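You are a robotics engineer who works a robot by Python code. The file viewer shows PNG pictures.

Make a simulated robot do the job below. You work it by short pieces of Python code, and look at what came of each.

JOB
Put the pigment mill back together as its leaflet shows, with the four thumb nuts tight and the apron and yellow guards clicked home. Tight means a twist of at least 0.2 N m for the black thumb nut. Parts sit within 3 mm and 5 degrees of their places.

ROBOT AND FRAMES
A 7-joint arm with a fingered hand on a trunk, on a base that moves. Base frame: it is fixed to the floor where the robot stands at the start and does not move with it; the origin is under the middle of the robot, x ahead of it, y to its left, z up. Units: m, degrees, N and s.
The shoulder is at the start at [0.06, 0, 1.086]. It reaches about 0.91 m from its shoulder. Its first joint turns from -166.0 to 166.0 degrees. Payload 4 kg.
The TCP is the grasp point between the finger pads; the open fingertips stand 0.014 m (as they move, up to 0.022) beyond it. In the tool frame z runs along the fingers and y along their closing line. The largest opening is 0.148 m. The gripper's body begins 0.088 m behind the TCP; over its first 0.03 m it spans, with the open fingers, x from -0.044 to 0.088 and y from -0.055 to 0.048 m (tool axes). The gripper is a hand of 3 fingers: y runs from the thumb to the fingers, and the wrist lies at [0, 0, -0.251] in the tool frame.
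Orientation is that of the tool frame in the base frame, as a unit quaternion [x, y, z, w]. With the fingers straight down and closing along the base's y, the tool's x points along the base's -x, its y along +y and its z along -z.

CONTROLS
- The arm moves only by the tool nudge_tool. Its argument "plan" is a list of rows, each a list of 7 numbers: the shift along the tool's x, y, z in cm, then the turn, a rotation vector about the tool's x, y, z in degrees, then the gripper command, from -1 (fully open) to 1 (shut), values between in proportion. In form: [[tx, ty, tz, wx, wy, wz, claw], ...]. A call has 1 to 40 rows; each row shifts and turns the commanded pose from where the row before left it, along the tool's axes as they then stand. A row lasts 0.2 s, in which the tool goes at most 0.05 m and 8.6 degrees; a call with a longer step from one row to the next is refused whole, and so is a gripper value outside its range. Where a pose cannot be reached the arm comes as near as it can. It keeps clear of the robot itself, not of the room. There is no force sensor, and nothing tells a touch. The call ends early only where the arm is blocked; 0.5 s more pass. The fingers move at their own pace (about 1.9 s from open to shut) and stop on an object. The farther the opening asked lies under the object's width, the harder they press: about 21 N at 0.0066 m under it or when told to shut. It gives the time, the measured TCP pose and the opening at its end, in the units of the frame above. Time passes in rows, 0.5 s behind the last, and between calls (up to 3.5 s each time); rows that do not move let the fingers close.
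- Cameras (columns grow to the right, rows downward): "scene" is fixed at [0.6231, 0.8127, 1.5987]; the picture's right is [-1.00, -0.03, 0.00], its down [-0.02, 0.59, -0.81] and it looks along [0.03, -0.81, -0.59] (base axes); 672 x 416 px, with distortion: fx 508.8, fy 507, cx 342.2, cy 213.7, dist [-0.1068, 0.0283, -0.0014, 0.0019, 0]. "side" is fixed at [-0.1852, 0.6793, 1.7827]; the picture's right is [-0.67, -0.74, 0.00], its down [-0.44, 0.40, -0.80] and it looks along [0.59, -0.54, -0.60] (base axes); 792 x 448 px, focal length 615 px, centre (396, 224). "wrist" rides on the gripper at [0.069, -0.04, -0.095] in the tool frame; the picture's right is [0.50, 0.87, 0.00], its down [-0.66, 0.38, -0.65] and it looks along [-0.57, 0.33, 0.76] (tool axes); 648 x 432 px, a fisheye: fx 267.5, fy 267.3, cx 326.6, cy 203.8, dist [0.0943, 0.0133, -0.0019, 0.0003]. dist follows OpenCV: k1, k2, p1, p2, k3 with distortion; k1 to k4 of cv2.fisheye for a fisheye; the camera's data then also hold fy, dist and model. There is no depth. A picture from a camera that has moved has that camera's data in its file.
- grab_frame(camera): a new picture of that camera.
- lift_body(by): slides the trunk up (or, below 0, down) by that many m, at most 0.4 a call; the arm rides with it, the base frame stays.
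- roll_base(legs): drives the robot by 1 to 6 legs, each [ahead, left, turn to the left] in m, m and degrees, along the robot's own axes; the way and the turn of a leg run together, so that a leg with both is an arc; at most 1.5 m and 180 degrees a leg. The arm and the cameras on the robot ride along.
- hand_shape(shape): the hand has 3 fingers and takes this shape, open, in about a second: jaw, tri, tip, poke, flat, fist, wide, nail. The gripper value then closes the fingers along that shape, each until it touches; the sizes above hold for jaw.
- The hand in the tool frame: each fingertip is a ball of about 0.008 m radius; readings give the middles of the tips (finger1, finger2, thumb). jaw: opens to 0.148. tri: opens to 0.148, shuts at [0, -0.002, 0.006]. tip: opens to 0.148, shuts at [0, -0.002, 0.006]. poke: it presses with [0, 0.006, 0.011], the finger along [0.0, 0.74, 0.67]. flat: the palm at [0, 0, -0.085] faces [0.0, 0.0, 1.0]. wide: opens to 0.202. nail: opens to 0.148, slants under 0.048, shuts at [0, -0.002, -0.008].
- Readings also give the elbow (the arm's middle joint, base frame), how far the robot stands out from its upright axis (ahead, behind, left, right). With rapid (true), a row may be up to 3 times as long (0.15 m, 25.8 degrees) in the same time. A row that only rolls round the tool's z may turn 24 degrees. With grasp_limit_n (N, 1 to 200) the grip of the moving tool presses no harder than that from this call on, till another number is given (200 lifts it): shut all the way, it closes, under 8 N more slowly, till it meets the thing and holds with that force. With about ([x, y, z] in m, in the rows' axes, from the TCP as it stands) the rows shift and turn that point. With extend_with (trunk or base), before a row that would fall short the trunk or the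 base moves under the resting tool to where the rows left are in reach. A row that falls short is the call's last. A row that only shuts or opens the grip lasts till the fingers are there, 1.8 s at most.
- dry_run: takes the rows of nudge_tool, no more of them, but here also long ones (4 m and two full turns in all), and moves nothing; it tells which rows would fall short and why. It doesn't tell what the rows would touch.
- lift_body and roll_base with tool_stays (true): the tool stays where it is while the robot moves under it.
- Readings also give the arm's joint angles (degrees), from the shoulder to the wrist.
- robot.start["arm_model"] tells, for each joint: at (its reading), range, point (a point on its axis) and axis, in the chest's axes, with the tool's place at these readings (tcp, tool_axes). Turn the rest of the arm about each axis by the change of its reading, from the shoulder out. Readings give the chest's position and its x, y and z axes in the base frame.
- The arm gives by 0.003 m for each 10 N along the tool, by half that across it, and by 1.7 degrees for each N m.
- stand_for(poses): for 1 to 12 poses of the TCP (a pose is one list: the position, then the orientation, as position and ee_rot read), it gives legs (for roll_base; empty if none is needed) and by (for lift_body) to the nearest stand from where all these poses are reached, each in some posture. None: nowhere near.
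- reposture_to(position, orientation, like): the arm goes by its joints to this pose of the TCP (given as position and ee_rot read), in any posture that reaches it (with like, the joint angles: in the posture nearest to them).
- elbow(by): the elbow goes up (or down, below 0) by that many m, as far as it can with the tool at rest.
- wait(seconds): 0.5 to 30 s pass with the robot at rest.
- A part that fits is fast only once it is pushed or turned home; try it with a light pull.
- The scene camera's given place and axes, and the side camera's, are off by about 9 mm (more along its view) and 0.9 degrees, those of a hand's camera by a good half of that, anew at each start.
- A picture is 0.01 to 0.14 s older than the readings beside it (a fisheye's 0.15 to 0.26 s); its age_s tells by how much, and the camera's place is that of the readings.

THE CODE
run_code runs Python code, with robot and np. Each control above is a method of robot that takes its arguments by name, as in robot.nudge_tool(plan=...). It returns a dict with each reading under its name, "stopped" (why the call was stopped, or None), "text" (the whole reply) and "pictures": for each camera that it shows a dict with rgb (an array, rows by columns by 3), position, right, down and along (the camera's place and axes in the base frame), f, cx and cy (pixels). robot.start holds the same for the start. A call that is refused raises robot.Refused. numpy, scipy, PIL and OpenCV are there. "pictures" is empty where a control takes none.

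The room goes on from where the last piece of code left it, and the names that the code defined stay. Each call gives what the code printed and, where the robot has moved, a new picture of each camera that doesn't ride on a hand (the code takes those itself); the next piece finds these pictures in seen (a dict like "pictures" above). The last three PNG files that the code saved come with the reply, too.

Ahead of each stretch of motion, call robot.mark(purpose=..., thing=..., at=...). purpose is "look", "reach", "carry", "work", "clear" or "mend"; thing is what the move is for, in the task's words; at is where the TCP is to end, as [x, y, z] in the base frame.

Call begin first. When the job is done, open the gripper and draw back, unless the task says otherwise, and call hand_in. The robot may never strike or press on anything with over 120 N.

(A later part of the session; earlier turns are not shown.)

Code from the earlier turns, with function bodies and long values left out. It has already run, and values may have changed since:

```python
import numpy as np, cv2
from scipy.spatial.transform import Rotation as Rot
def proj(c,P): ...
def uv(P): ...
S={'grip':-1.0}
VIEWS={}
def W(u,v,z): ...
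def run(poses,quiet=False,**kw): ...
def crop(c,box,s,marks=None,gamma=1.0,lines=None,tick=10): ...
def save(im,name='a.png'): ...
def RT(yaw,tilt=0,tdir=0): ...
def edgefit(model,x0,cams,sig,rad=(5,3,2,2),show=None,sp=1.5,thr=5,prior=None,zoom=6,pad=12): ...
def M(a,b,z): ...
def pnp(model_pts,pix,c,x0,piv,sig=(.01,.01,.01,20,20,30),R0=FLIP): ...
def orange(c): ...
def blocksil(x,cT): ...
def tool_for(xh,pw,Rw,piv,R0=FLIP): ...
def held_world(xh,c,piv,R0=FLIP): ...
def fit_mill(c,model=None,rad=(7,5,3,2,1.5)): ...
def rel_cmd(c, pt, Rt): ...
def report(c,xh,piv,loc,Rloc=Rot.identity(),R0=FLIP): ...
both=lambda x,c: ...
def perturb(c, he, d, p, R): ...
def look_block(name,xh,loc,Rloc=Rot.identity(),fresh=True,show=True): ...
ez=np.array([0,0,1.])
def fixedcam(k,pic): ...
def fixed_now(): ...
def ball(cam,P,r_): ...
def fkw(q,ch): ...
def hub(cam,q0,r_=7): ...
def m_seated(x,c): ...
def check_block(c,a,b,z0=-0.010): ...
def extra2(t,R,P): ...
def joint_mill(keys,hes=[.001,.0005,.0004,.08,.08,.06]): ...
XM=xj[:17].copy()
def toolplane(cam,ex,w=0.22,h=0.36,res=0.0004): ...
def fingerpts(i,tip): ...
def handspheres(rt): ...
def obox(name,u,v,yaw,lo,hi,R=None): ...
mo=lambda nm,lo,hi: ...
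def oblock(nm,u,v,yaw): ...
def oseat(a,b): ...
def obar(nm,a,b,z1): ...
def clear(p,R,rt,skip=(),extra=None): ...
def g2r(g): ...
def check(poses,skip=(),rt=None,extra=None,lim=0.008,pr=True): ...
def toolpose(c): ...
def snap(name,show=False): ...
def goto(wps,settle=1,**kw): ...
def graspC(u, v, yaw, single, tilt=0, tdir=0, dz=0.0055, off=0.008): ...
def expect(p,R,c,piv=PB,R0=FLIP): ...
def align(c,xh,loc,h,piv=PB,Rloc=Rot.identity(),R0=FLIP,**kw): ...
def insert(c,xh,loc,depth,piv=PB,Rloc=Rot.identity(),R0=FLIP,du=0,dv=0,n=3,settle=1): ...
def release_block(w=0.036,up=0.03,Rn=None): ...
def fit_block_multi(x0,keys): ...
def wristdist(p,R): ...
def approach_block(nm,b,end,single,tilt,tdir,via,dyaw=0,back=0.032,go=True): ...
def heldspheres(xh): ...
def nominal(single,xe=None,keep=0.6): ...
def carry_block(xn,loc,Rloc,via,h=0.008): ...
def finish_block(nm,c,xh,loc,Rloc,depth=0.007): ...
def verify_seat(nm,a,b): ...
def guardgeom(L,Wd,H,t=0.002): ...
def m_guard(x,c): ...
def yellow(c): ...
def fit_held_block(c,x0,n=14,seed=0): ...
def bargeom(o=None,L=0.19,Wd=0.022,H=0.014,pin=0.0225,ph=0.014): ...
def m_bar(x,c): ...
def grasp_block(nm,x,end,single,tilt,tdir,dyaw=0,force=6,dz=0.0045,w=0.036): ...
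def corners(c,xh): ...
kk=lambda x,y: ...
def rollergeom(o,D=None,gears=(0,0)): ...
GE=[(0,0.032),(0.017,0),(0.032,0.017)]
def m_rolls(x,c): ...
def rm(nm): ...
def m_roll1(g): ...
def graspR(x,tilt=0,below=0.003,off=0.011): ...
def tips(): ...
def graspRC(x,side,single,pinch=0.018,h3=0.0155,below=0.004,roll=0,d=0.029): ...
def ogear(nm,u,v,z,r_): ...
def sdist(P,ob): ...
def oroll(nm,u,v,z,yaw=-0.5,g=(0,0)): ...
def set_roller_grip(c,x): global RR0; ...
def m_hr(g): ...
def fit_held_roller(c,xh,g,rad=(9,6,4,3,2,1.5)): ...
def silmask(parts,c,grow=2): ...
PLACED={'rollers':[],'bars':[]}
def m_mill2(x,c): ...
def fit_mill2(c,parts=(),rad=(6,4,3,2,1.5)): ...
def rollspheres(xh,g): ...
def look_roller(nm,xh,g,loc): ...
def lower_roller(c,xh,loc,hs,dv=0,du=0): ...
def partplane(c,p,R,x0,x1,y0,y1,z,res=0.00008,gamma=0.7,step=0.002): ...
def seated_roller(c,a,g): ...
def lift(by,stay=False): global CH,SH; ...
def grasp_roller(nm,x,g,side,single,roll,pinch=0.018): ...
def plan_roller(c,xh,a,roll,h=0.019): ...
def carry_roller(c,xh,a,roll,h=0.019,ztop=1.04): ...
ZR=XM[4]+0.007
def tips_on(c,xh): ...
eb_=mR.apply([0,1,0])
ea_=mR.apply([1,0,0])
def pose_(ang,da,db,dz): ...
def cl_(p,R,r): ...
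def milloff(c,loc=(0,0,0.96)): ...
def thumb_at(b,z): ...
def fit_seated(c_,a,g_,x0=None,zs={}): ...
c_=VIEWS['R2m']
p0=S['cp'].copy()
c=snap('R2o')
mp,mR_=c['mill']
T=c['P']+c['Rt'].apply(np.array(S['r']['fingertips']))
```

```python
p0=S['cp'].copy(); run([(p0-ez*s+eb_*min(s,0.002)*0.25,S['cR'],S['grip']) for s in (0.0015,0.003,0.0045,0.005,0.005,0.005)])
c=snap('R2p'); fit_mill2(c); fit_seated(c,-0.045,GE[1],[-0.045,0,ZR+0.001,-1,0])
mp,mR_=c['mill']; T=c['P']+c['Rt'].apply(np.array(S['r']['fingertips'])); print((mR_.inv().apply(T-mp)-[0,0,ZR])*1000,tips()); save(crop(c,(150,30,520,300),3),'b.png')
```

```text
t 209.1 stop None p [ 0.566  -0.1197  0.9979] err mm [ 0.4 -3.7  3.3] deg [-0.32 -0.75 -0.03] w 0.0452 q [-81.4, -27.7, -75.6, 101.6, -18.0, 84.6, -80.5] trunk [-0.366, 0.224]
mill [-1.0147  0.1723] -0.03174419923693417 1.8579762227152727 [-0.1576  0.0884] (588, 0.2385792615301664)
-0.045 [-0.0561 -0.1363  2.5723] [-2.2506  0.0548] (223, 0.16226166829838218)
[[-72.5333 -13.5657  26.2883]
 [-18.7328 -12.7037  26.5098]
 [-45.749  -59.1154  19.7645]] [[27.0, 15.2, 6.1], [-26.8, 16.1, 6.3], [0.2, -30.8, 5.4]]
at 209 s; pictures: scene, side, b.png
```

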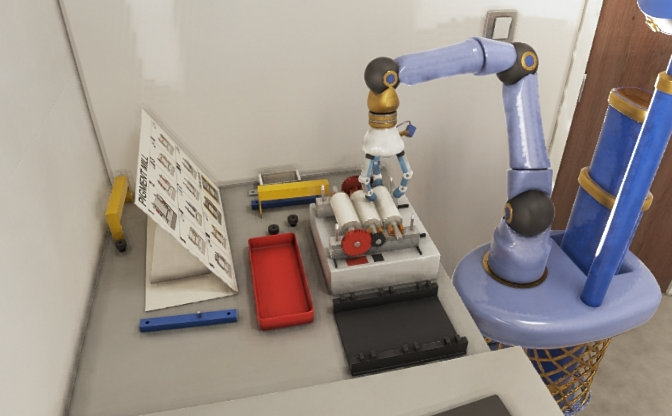

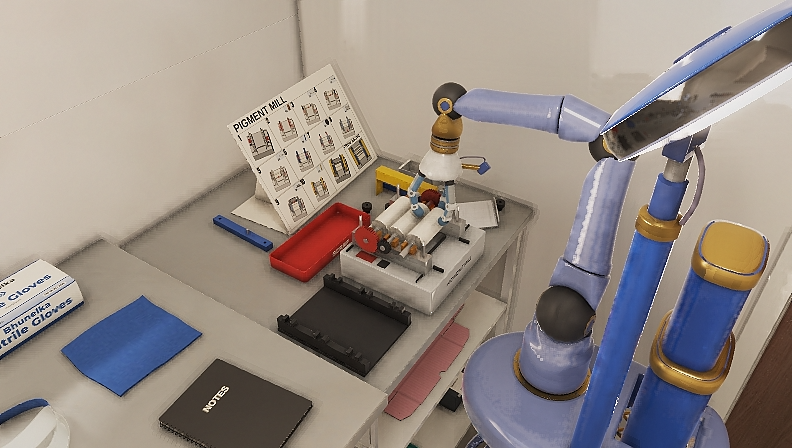

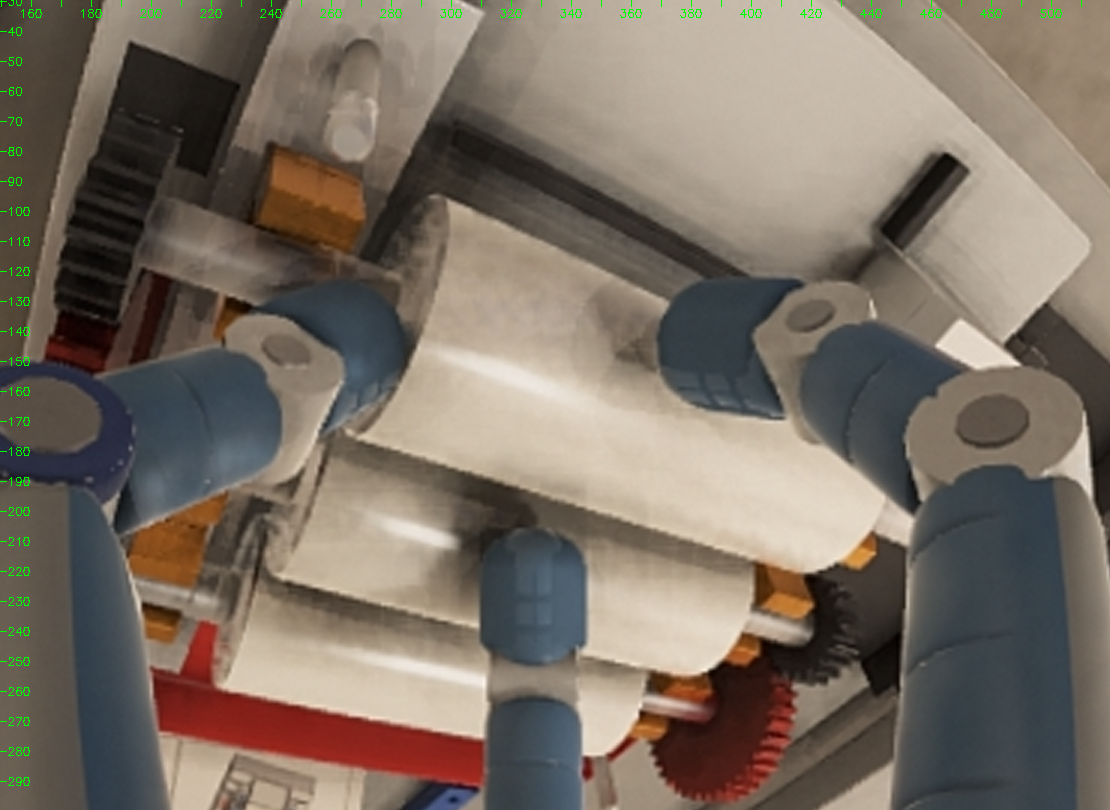

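```python
def millview(c_,z,a0,a1,b0,b1,res=0.0001,gamma=0.7,grid=0.005):
    mp,mR_=c_['mill']; A,B=np.meshgrid(np.arange(b1,b0,-res),np.arange(a1,a0,-res))
    P=mp+mR_.apply(np.stack([B,A,np.full_like(A,z)],-1).reshape(-1,3)); q=proj(c_,P).reshape(*A.shape,2).astype(np.float32)
    im=cv2.remap(c_['rgb'],q[...,0],q[...,1],cv2.INTER_CUBIC); im=(255*(im/255.)**gamma).astype(np.uint8)
    for b in np.arange(np.ceil(b0/grid)*grid,b1,grid):
        x=int((b1-b)/res); cv2.line(im,(x,0),(x,12),(0,255,0),1); cv2.putText(im,'%d'%round(b*1000),(x-12,24),0,0.35,(0,255,0),1)
    for a in np.arange(np.ceil(a0/grid)*grid,a1,grid):
        y=int((a1-a)/res); cv2.line(im,(0,y),(12,y),(0,255,0),1); cv2.putText(im,'%d'%round(a*1000),(14,y+4),0,0.35,(0,255,0),1)
    return im
ims=[millview(VIEWS[n],XM[4]+0.0141,-0.07,0.025,-0.095,-0.05) for n in ('R2l','R2m','R2p')]
save(np.hstack(ims),'a.png')
```

```text
at 209 s; pictures: a.png
```

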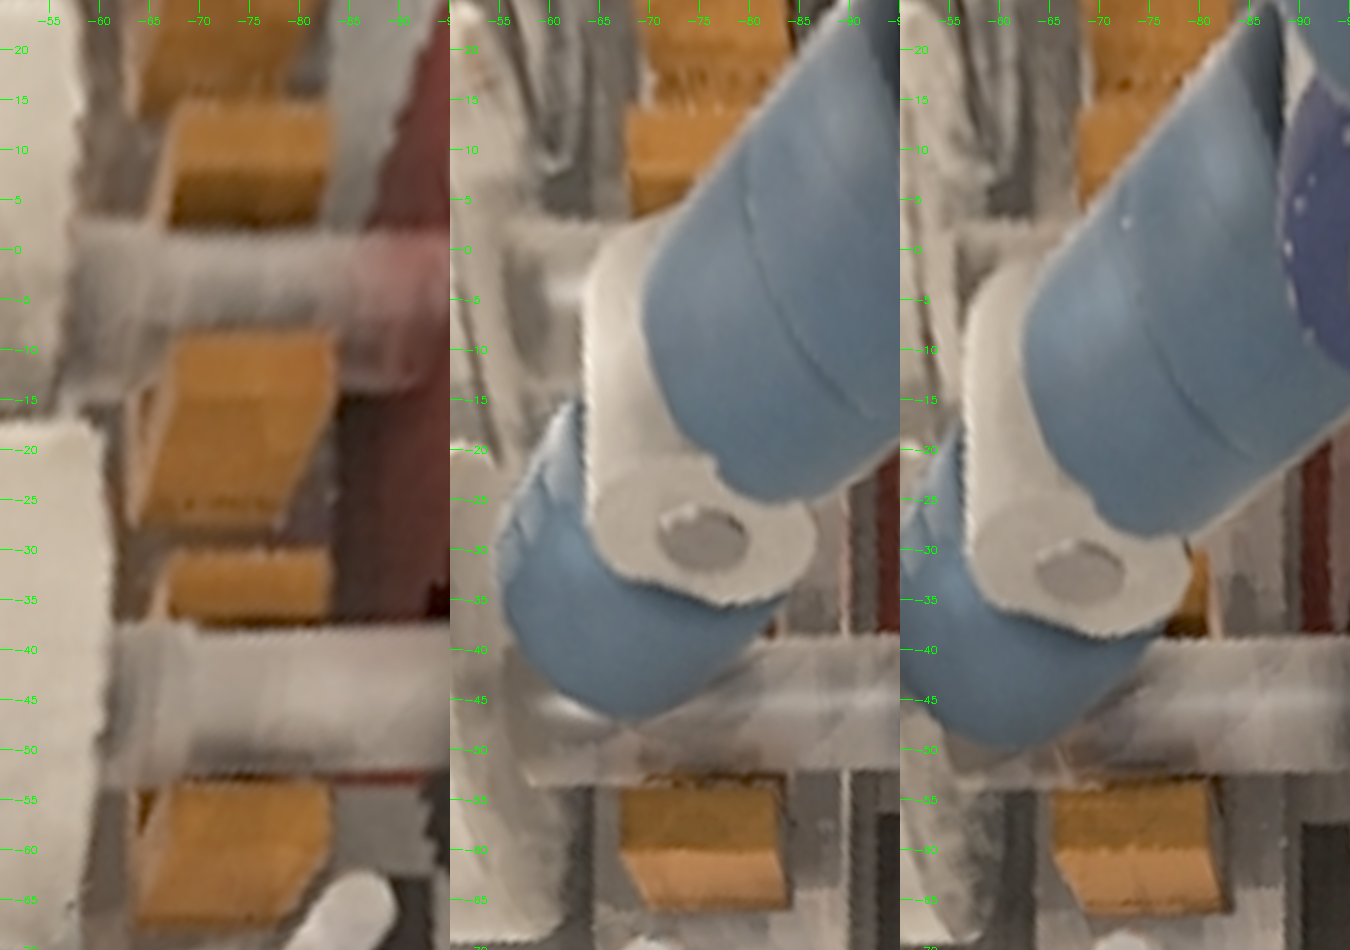

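```python
p0=S['cp'].copy(); run([(p0-ez*s*0.5-ea_*s,S['cR'],S['grip']) for s in (0.0015,0.003,0.0045,0.0045,0.0045,0.0045)])
def st_front(nm):
    c=snap(nm); fit_mill2(c); x_=fit_seated(c,-0.045,GE[1],[-0.045,0,ZR+0.001,-1,0])
    mp,mR_=c['mill']; T=c['P']+c['Rt'].apply(np.array(S['r']['fingertips'])); print((mR_.inv().apply(T-mp)-[0,0,ZR])*1000,tips(),(c['P']-c['cp'])*1000); save(crop(c,(150,30,520,300),3),'b.png')
    save(millview(c,XM[4]+0.0141,-0.07,-0.02,-0.11,-0.05),'a.png'); return c
c=st_front('R2q')
```

```text
t 210.5 stop None p [ 0.5651 -0.1191  0.9962] err mm [ 3.9 -1.9  3.9] deg [-0.51 -1.04  0.29] w 0.0452 q [-80.1, -27.8, -74.3, 102.4, -18.3, 84.2, -80.6] trunk [-0.366, 0.224]
mill [-0.548   0.8246] -0.02391080150436542 0.8084196727688988 [-0.1084  0.1248] (579, 0.23965717798420472)
-0.045 [-0.2133  0.0786  2.4773] [-2.3736  0.1344] (223, 0.16242641097068275)
[[-74.5324 -14.4641  25.8471]
 [-20.7391 -13.3368  26.3974]
 [-46.8918 -59.0354  19.9599]] [[27.0, 15.2, 6.1], [-26.8, 16.1, 6.3], [-0.4, -29.9, 5.4]] [ 3.4483 -2.775   4.2025]
at 211 s; pictures: scene, side, b.png, a.png
```

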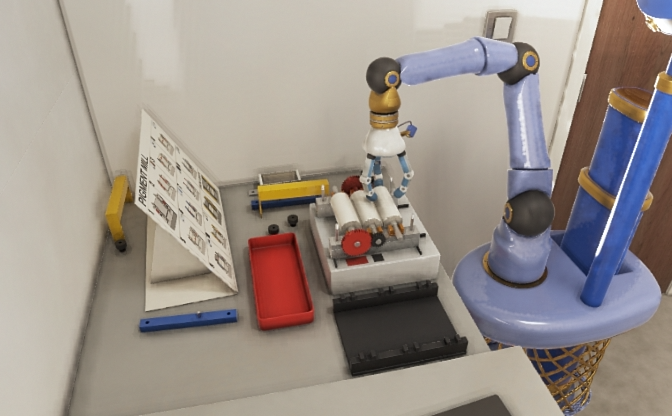

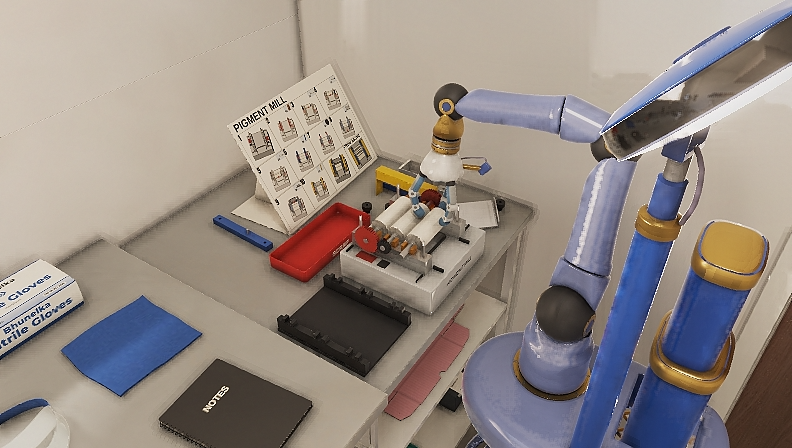

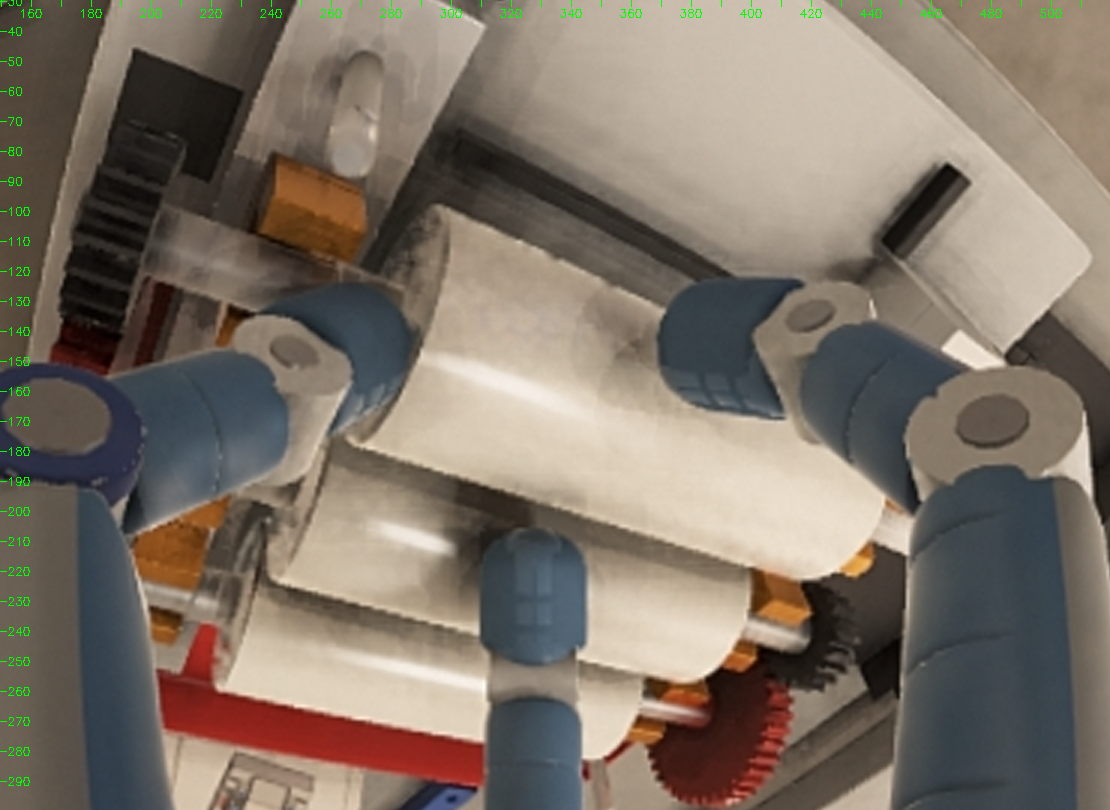

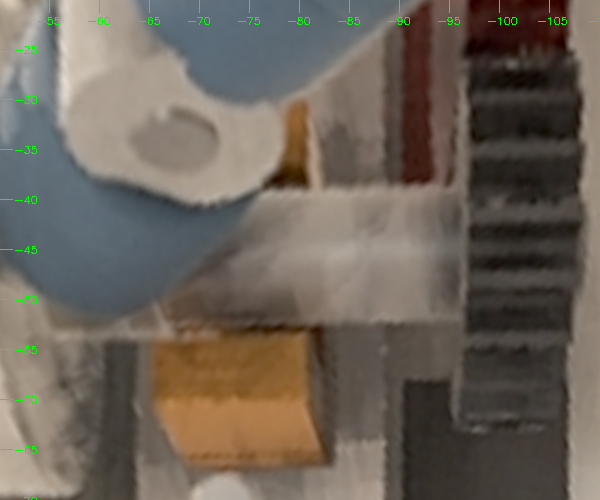

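```python
print(list(VIEWS.keys()))
def sideview(c_,b,a0,a1,z0,z1,res=0.0001,gamma=0.7,grid=0.005):
    mp,mR_=c_['mill']; A,Z=np.meshgrid(np.arange(a0,a1,res),np.arange(z1,z0,-res))
    P=mp+mR_.apply(np.stack([A,np.full_like(A,b),Z+XM[4]],-1).reshape(-1,3)); q=proj(c_,P).reshape(*A.shape,2).astype(np.float32)
    im=cv2.remap(c_['rgb'],q[...,0],q[...,1],cv2.INTER_CUBIC); im=(255*(im/255.)**gamma).astype(np.uint8)
    for a in np.arange(np.ceil(a0/grid)*grid,a1,grid):
        x=int((a-a0)/res); cv2.line(im,(x,0),(x,12),(0,255,0),1); cv2.putText(im,'%d'%round(a*1000),(x-12,24),0,0.35,(0,255,0),1)
    for z in np.arange(np.ceil(z0/grid)*grid,z1,grid):
        y=int((z1-z)/res); cv2.line(im,(0,y),(12,y),(0,255,0),1); cv2.putText(im,'%d'%round(z*1000),(14,y+4),0,0.35,(0,255,0),1)
    return im
ims=[sideview(VIEWS[n],0.067,-0.07,-0.02,-0.008,0.022) for n in ('R1e','R1f')]; ims2=[sideview(VIEWS[n],-0.067,-0.07,-0.02,-0.008,0.022) for n in ('R1e','R1h')]
save(np.vstack([np.hstack(ims),np.hstack(ims2)]),'a.png')
save(crop(VIEWS['R1f'],(510,235,610,305),10,gamma=0.7),'b.png')
```

```text
['w0', 'w1', 'w2', 'w3', 'w4', 'b2a', 'b2b', 'b2c', 'b2d', 'b2e', 'b2f', 'b2g', 'b2h', 'b2i', 'b2j', 'b2k', 'b1a', 'b1b', 'b1c', 'b1d', 'b1e', 'b1f', 'b1g', 'b1h', 'b1i', 'b1j', 'b1k', 'b1l', 'B3a', 'B3b', 'B3c', 'B3d', 'B3e', 'B3f', 'B4a', 'B4b', 'B4c', 'B4d', 'B4e', 'B4g', 'B4h', 'B4i', 'B4f', 'B5a', 'B5b', 'B5c', 'B5d', 'B5e', 'B5f', 'B6a', 'B6b', 'B6c', 'B6d', 'B6e', 'B6g', 'B6h', 'B6f', 'R0a', 'R0b', 'R0c', 'R0d', 'R0e', 'R0f', 'R0g', 'R0h', 'R0i', 'R0j', 'R0k', 'R0l', 'R0m', 'R0n', 'R0o', 'R0p', 'R0q', 'R0r', 'R0s', 'R1a', 'R1b', 'R1c', 'R1d', 'R1e', 'R1f', 'R1g', 'R1h', 'R2a', 'R2b', 'R2c', 'R2d', 'R2e', 'R2f', 'R2g', 'R2h', 'R2i', 'R2j', 'R2k', 'R2l', 'R2m', 'R2n', 'R2o', 'R2p', 'R2q']
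at 211 s; pictures: a.png, b.png
```

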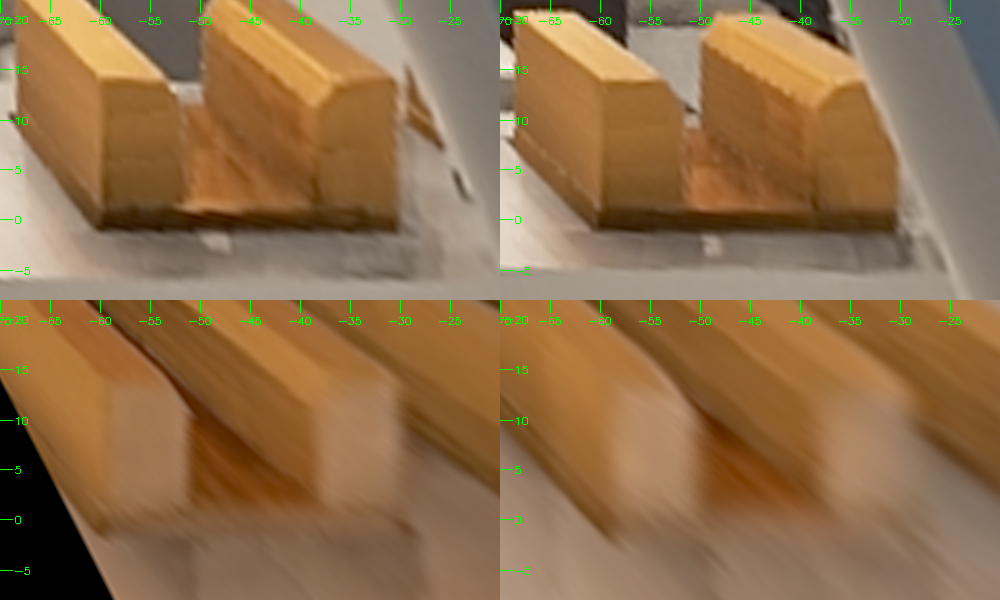

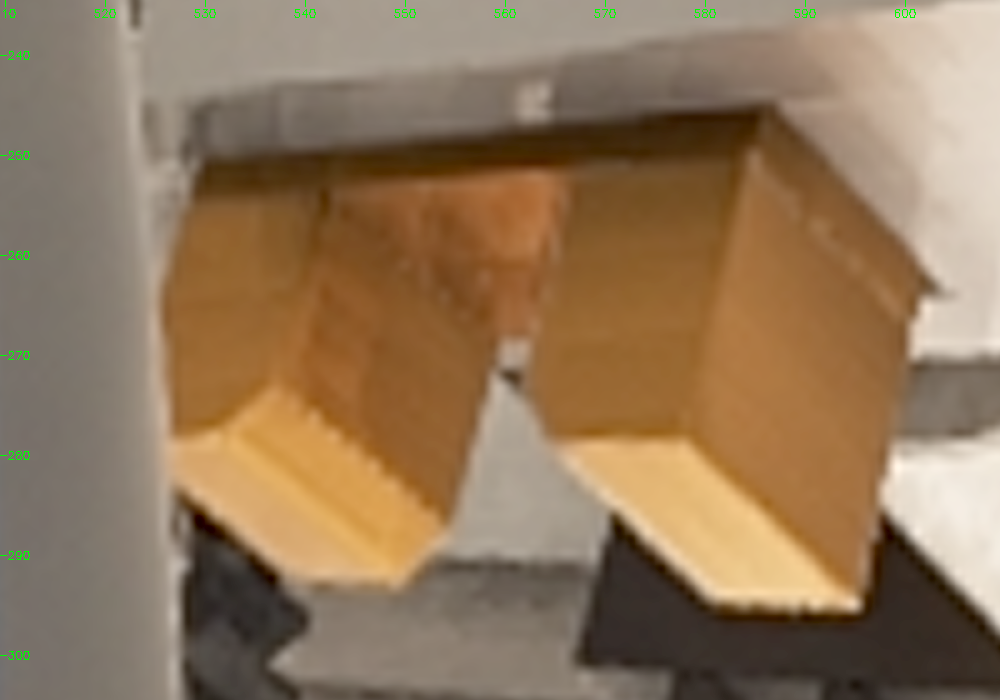

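```python
p0=S['cp'].copy(); d0=ea_*0.0035+ez*0.0048
run([(p0+d0*f+eb_*s,S['cR'],S['grip']) for f,s in ((0.5,0),(1,0.0003),(1,0.0012),(1,0.002),(1,0.002),(1,0.002))])
c=st_front('R2r')
```

```text
t 212.2 stop None p [ 0.5651 -0.1185  0.9975] err mm [ 1.  -4.2  0.4] deg [-0.23 -0.51 -0.02] w 0.0463 q [-81.0, -27.6, -75.1, 101.8, -17.7, 84.7, -80.4] trunk [-0.366, 0.224]
mill [-1.1532  0.6961] 0.02503611699674968 0.6240939335454346 [-0.1086  0.1832] (584, 0.2469112268732555)
-0.045 [-0.2702 -0.0372  2.6602] [-2.2697  0.1382] (224, 0.1753060648122287)
[[-73.4358 -11.8283  27.7829]
 [-19.6351 -10.9642  27.9382]
 [-46.7549 -58.902   20.0101]] [[27.0, 15.2, 6.1], [-26.8, 16.1, 6.3], [0.3, -32.5, 6.3]] [ 0.4925 -3.2534  0.86  ]
at 212 s; pictures: scene, side, b.png, a.png
```

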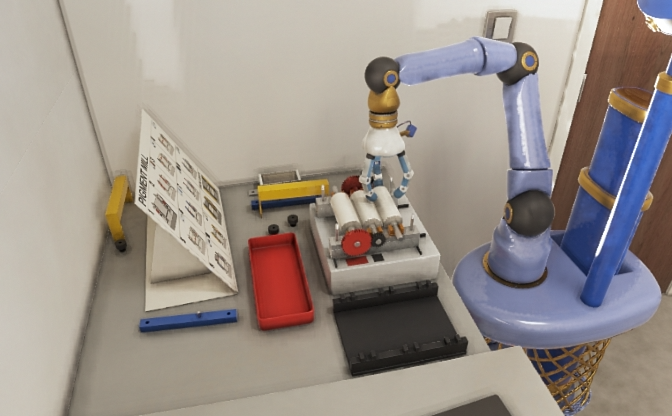

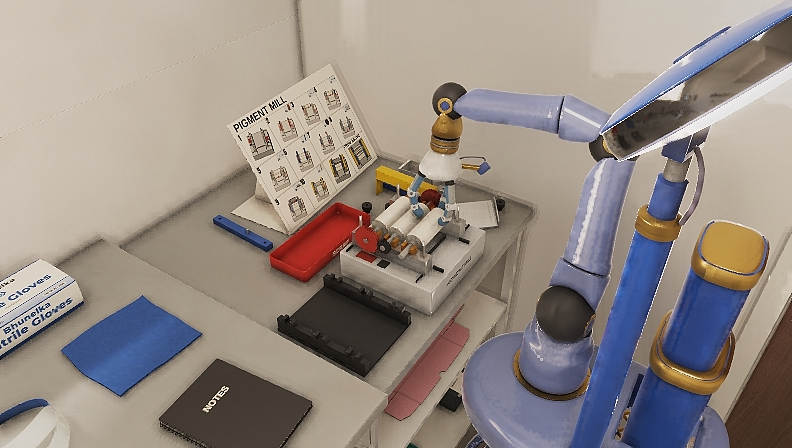

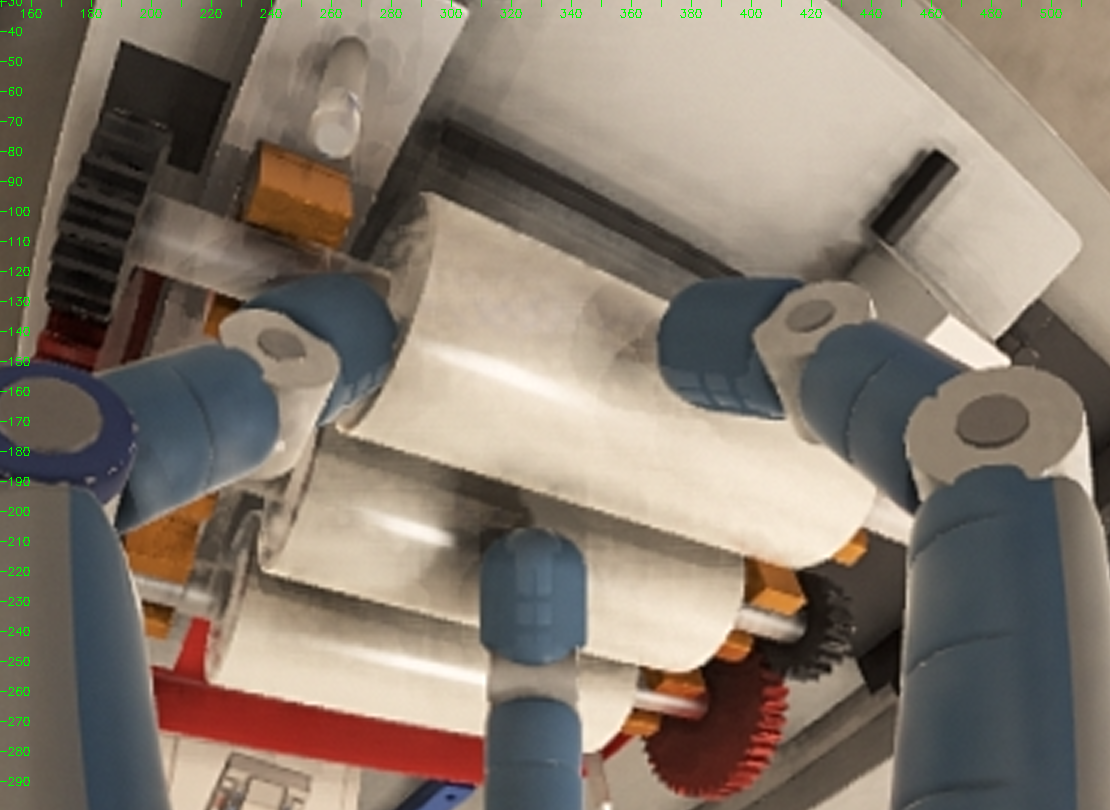

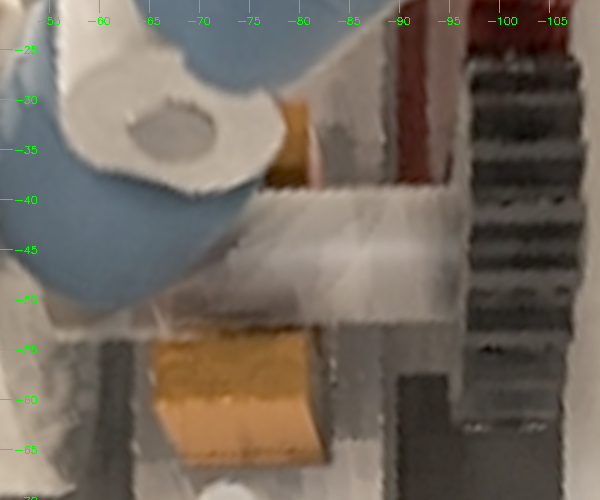

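```python
ims=[millview(VIEWS[n],XM[4]+0.0141,-0.065,0.02,0.05,0.095) for n in ('R2m','R2o','R2r')]
save(np.hstack(ims),'a.png'); save(crop(seen['scene'],(355,200,420,250),14),'b.png'); save(crop(seen['side'],(375,215,440,265),14),'c.png')
```

```text
at 212 s; pictures: a.png, b.png, c.png
```

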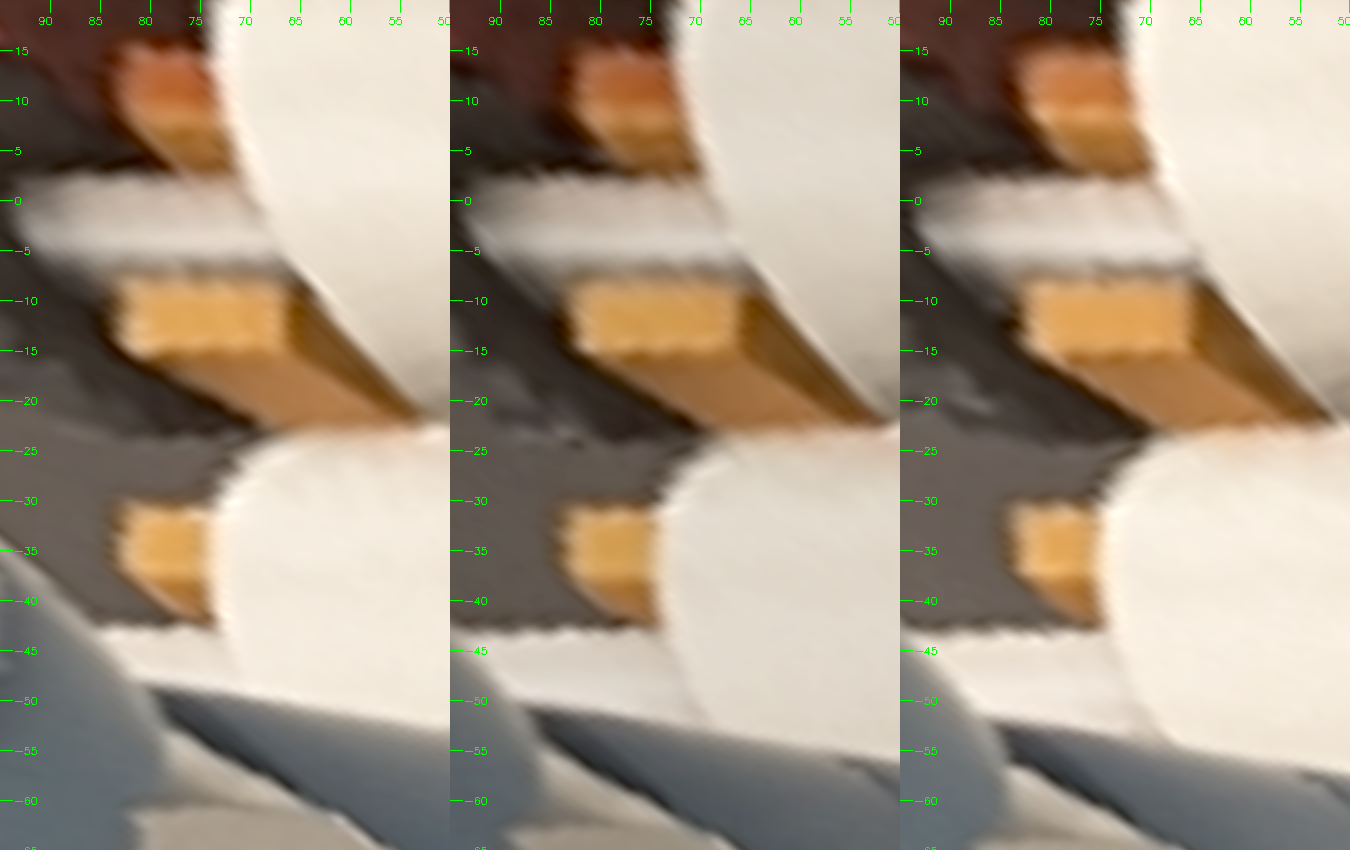

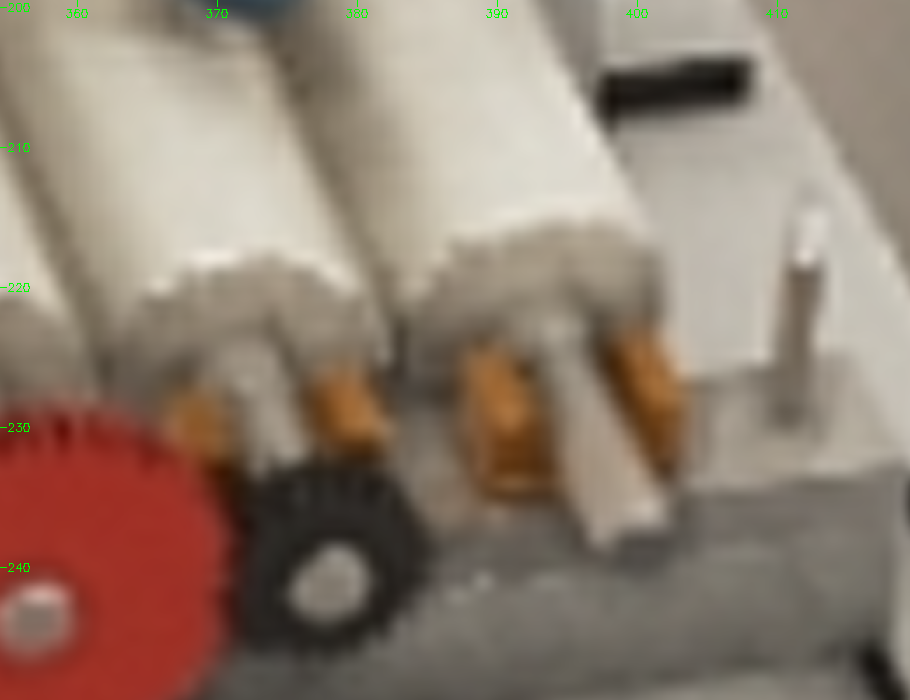

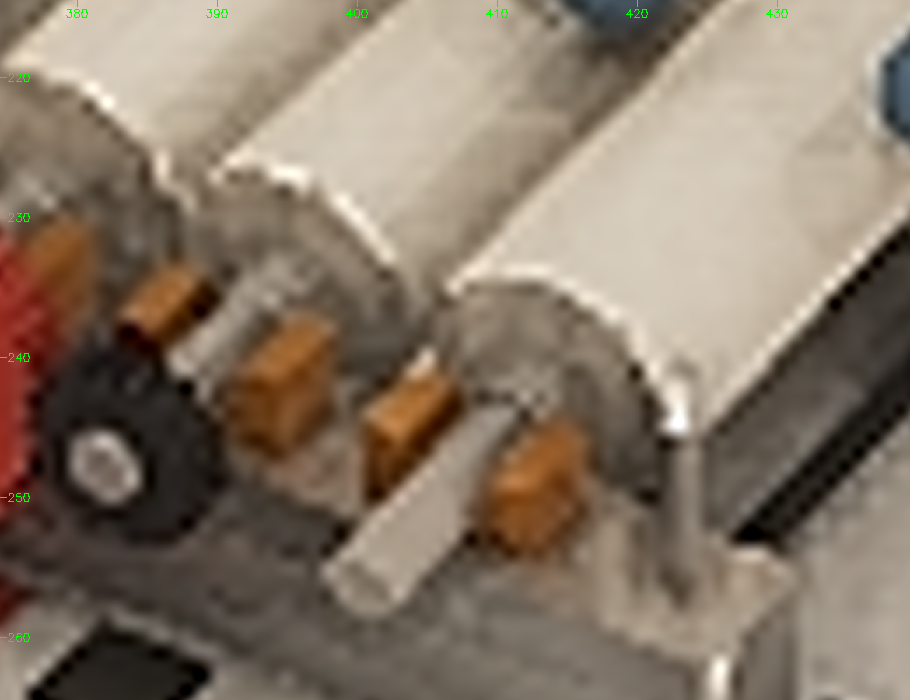

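```python
p0=S['cp'].copy()
run([(p0+ez*f+eb_*s,S['cR'],S['grip']) for f,s in ((0.0012,0.0004),(0.0025,0.0008),(0.0035,0.0012),(0.0035,0.0012),(0.0035,0.0012),(0.0035,0.0012))])
c=st_front('R2s')
```

```text
t 213.6 stop None p [ 0.5645 -0.1178  0.9995] err mm [ 0.7 -4.6 -1.1] deg [-0.02 -0.37 -0.01] w 0.0466 q [-80.9, -27.7, -74.9, 101.6, -17.5, 84.9, -80.4] trunk [-0.366, 0.224]
mill [-0.6629 -0.1937] 0.07855110876826898 1.1465164649487578 [-0.0747 -0.1324] (599, 0.2740569658636296)
-0.045 [-0.7265  0.3931  1.0552] [-0.3815  0.203 ] (205, 0.11965089638806686)
[[-73.7253 -10.8885  29.3519]
 [-19.9233 -10.1118  29.1711]
 [-47.2697 -57.2189  20.9548]] [[27.0, 15.2, 6.1], [-26.8, 16.1, 6.3], [0.4, -31.8, 6.7]] [ 0.791  -4.4904 -1.0531]
at 214 s; pictures: scene, side, b.png, a.png
```

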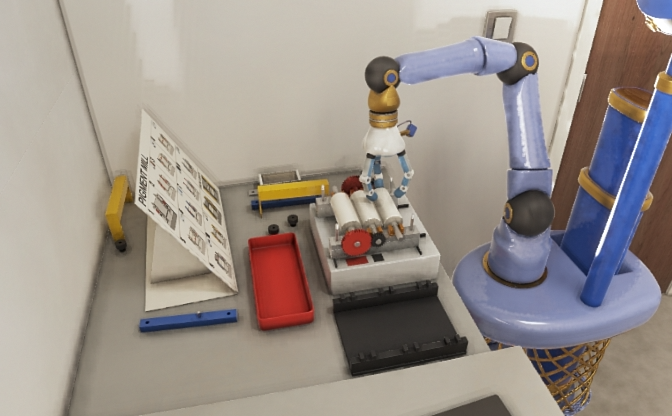

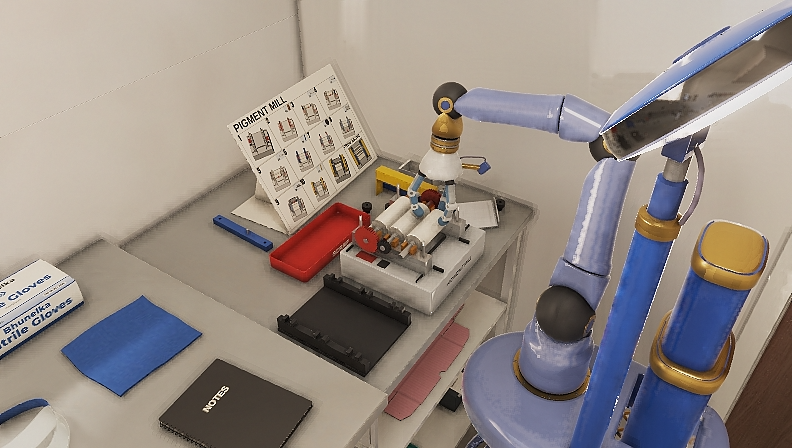

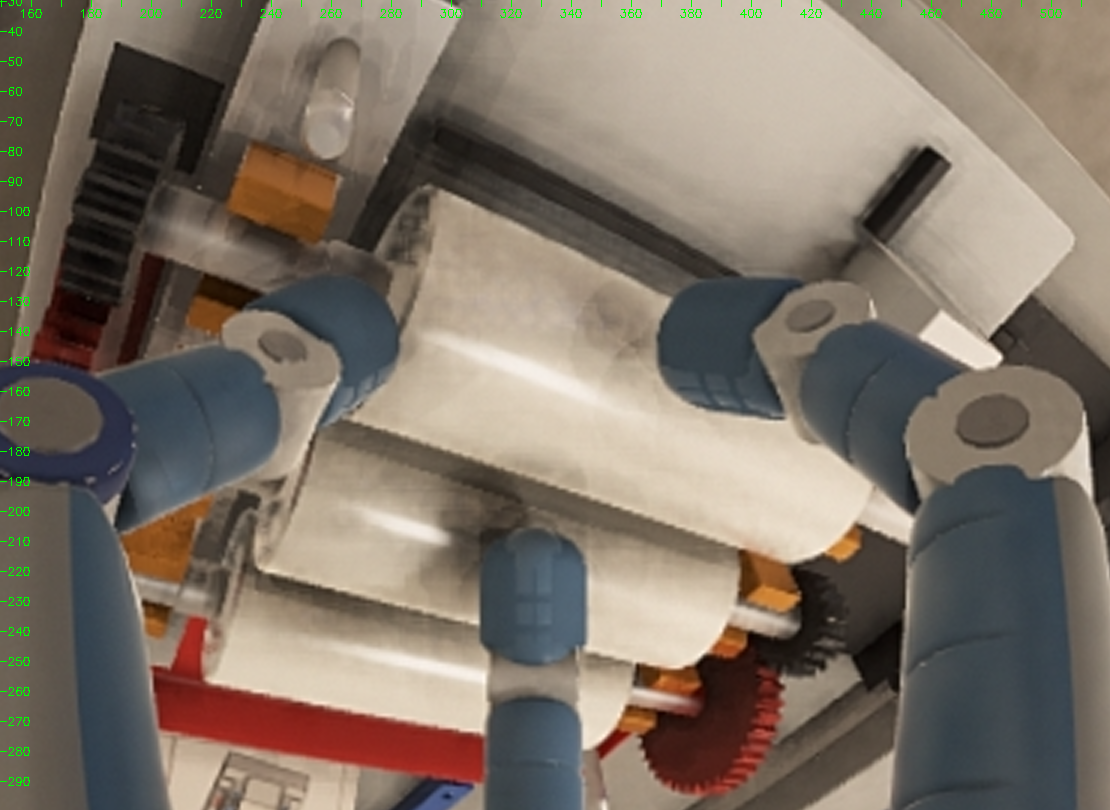

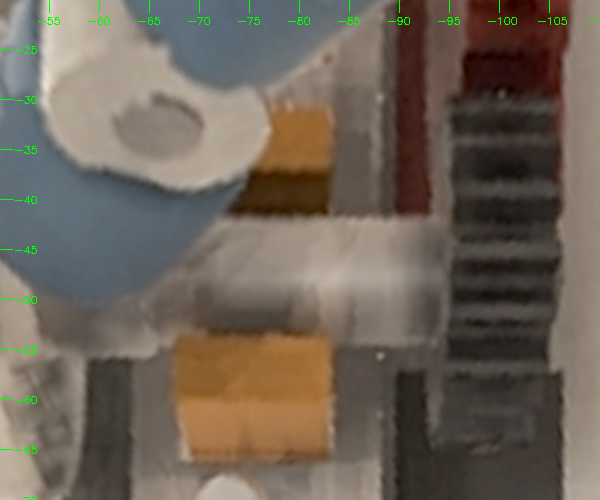

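```python
p0=S['cp'].copy(); robot.mark(purpose='clear',thing='front roller',at=list(p0+0.05*ez))
goto([(p0-eb_*0.006+ez*0.002,S['cR'],S['grip']),(p0-eb_*0.006+ez*0.05,S['cR'],S['grip'])],step=0.02,blend=0.004,settle=2)
c=snap('R2t'); fit_mill2(c)
for a,g_ in PLACED['rollers']: fit_seated(c,a,g_)
q=uv(M(-0.045,0,ZR)); oroll('seatR2',q[0],q[1],ZR,XM[2],GE[1])
save(crop(c,(0,0,648,432),2),'a.png'); print((c['P']-c['cp'])*1000)
```

```text
t 214.9 stop None p [ 0.5651 -0.1196  1.0516] err mm [-0.2 -0.6  1. ] deg [ 0.11 -0.48  0.09] w 0.0455 q [-82.0, -26.2, -74.1, 92.3, -15.8, 93.4, -81.3] trunk [-0.366, 0.224]
mill [-1.7175 -0.4485] 0.05186823750192304 0.9975695871753847 [-0.2225 -0.2744] (655, 0.20784712954135567)
0.045 [ 1.072  -1.0194 -0.8498] [-0.6448 -0.239 ] (91, 0.1657097598012327)
0.0 [ 0.5804 -1.0575  0.2381] [-0.0726 -0.3241] (156, 0.14036364823613717)
-0.045 [-0.1234  1.5437  0.0807] [0.3669 0.0817] (233, 0.15756246288238723)
[-0.746  -0.9772  0.5617]
at 215 s; pictures: scene, side, a.png
```

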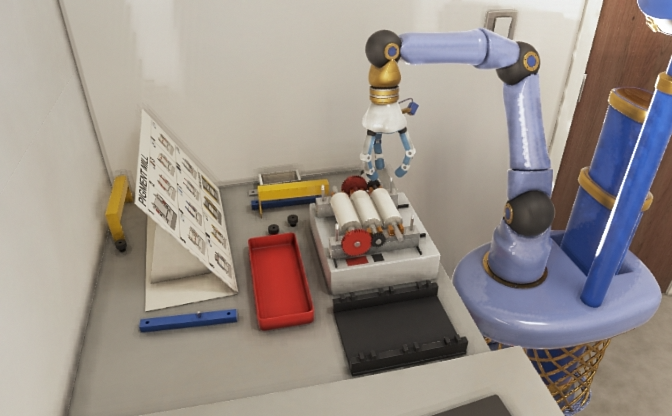

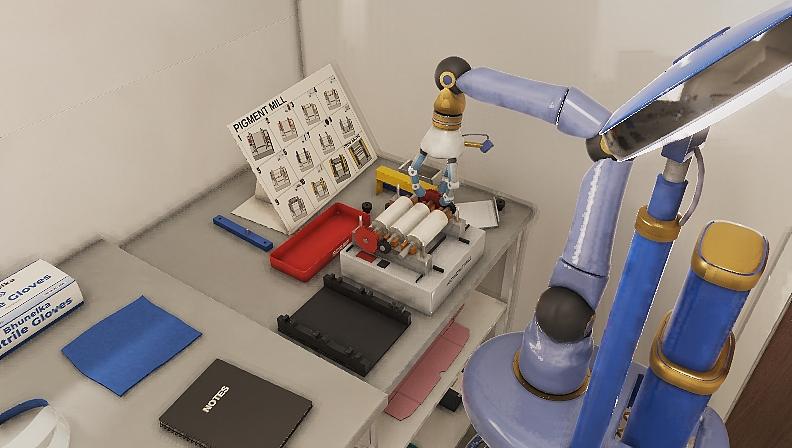

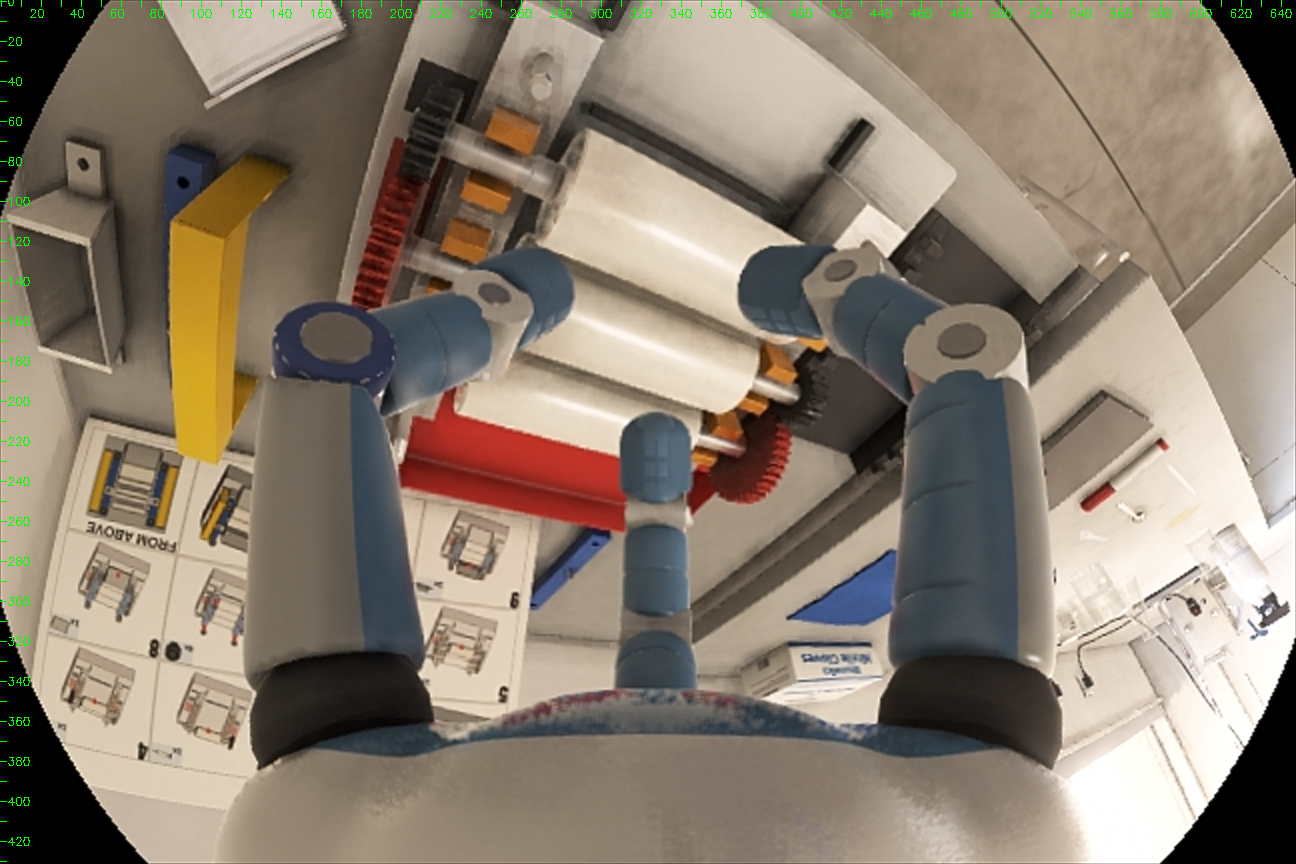

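```python
print([k for k in robot.start.keys()]); print(robot.start['text'][:1500])
def pose7(p,R): return list(map(float,p))+list(map(float,R.as_quat()))
for nm,P,R in [('nut down',W(1.12,-0.375,0.87),RT(0)),('nut45',W(1.12,-0.375,0.87),RT(0,45,0)),('nut80',W(1.12,-0.375,0.88),RT(0,80,0)),('guard',W(1.13,-0.5,0.93),RT(0,45,0)),('barL',W(0.96,-0.104,0.86),RT(0,30,0)),('barL2',W(0.90,-0.1,0.86),RT(0,45,0))]:
    try: 
        r=robot.stand_for(poses=[pose7(P,R)]); print(nm,uv(R.apply([0,0,1])),r['text'])
    except Exception as e: print(nm,e)
st=robot.start['pictures']; save(np.vstack([cv2.resize(st['scene']['rgb'],(1344,832)),cv2.resize(st['side']['rgb'],(1344,760))]),'a.png')
```

```text
['stopped', 'text', 't', 'position', 'ee_rot', 'width', 'shape', 'fingertips', 'joint angles', 'elbow', 'trunk travel left (down, up)', 'robot x, y, heading', 'stands out', 'chest position', 'chest axes', 'pictures', 'arm_model']
t: 0.0
position: [0.2841, -0.1939, 1.2055]
ee_rot: [0.0, 1.0, 0.0, 0.0]
width: 0.1478
shape: jaw
fingertips: [[0.0712, 0.0408, 0.0059], [-0.0719, 0.0413, 0.0063], [0.0002, -0.0815, 0.0057]]
joint angles: [4.2, -12.8, -29.4, 101.4, -6.3, 89.7, -122.9]
elbow: [0.0162, -0.0145, 1.4257]
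trunk travel left (down, up): [-0.521, 0.069]
robot x, y, heading: [-0.0023, 0.0026, 0.0]
stands out: [0.367, 0.285, 0.321, 0.285]
chest position: [0.0012, 0.0001, 1.0861]
chest axes: [[1.0, 0.0, 0.0], [0.0, 1.0, 0.0], [0.0, 0.0, 1.0]]
nut down [ 0.  0. -1.] legs: None
by: None
nut45 [ 0.7071  0.     -0.7071] legs: None
by: None
nut80 [ 0.9848  0.     -0.1736] legs: None
by: None
guard [ 0.7071  0.     -0.7071] legs: None
by: None
barL [ 0.5   -0.    -0.866] legs: None
by: None
barL2 [ 0.7071  0.     -0.7071] legs: []
by: 0.1
at 215 s; pictures: scene, side, a.png
```

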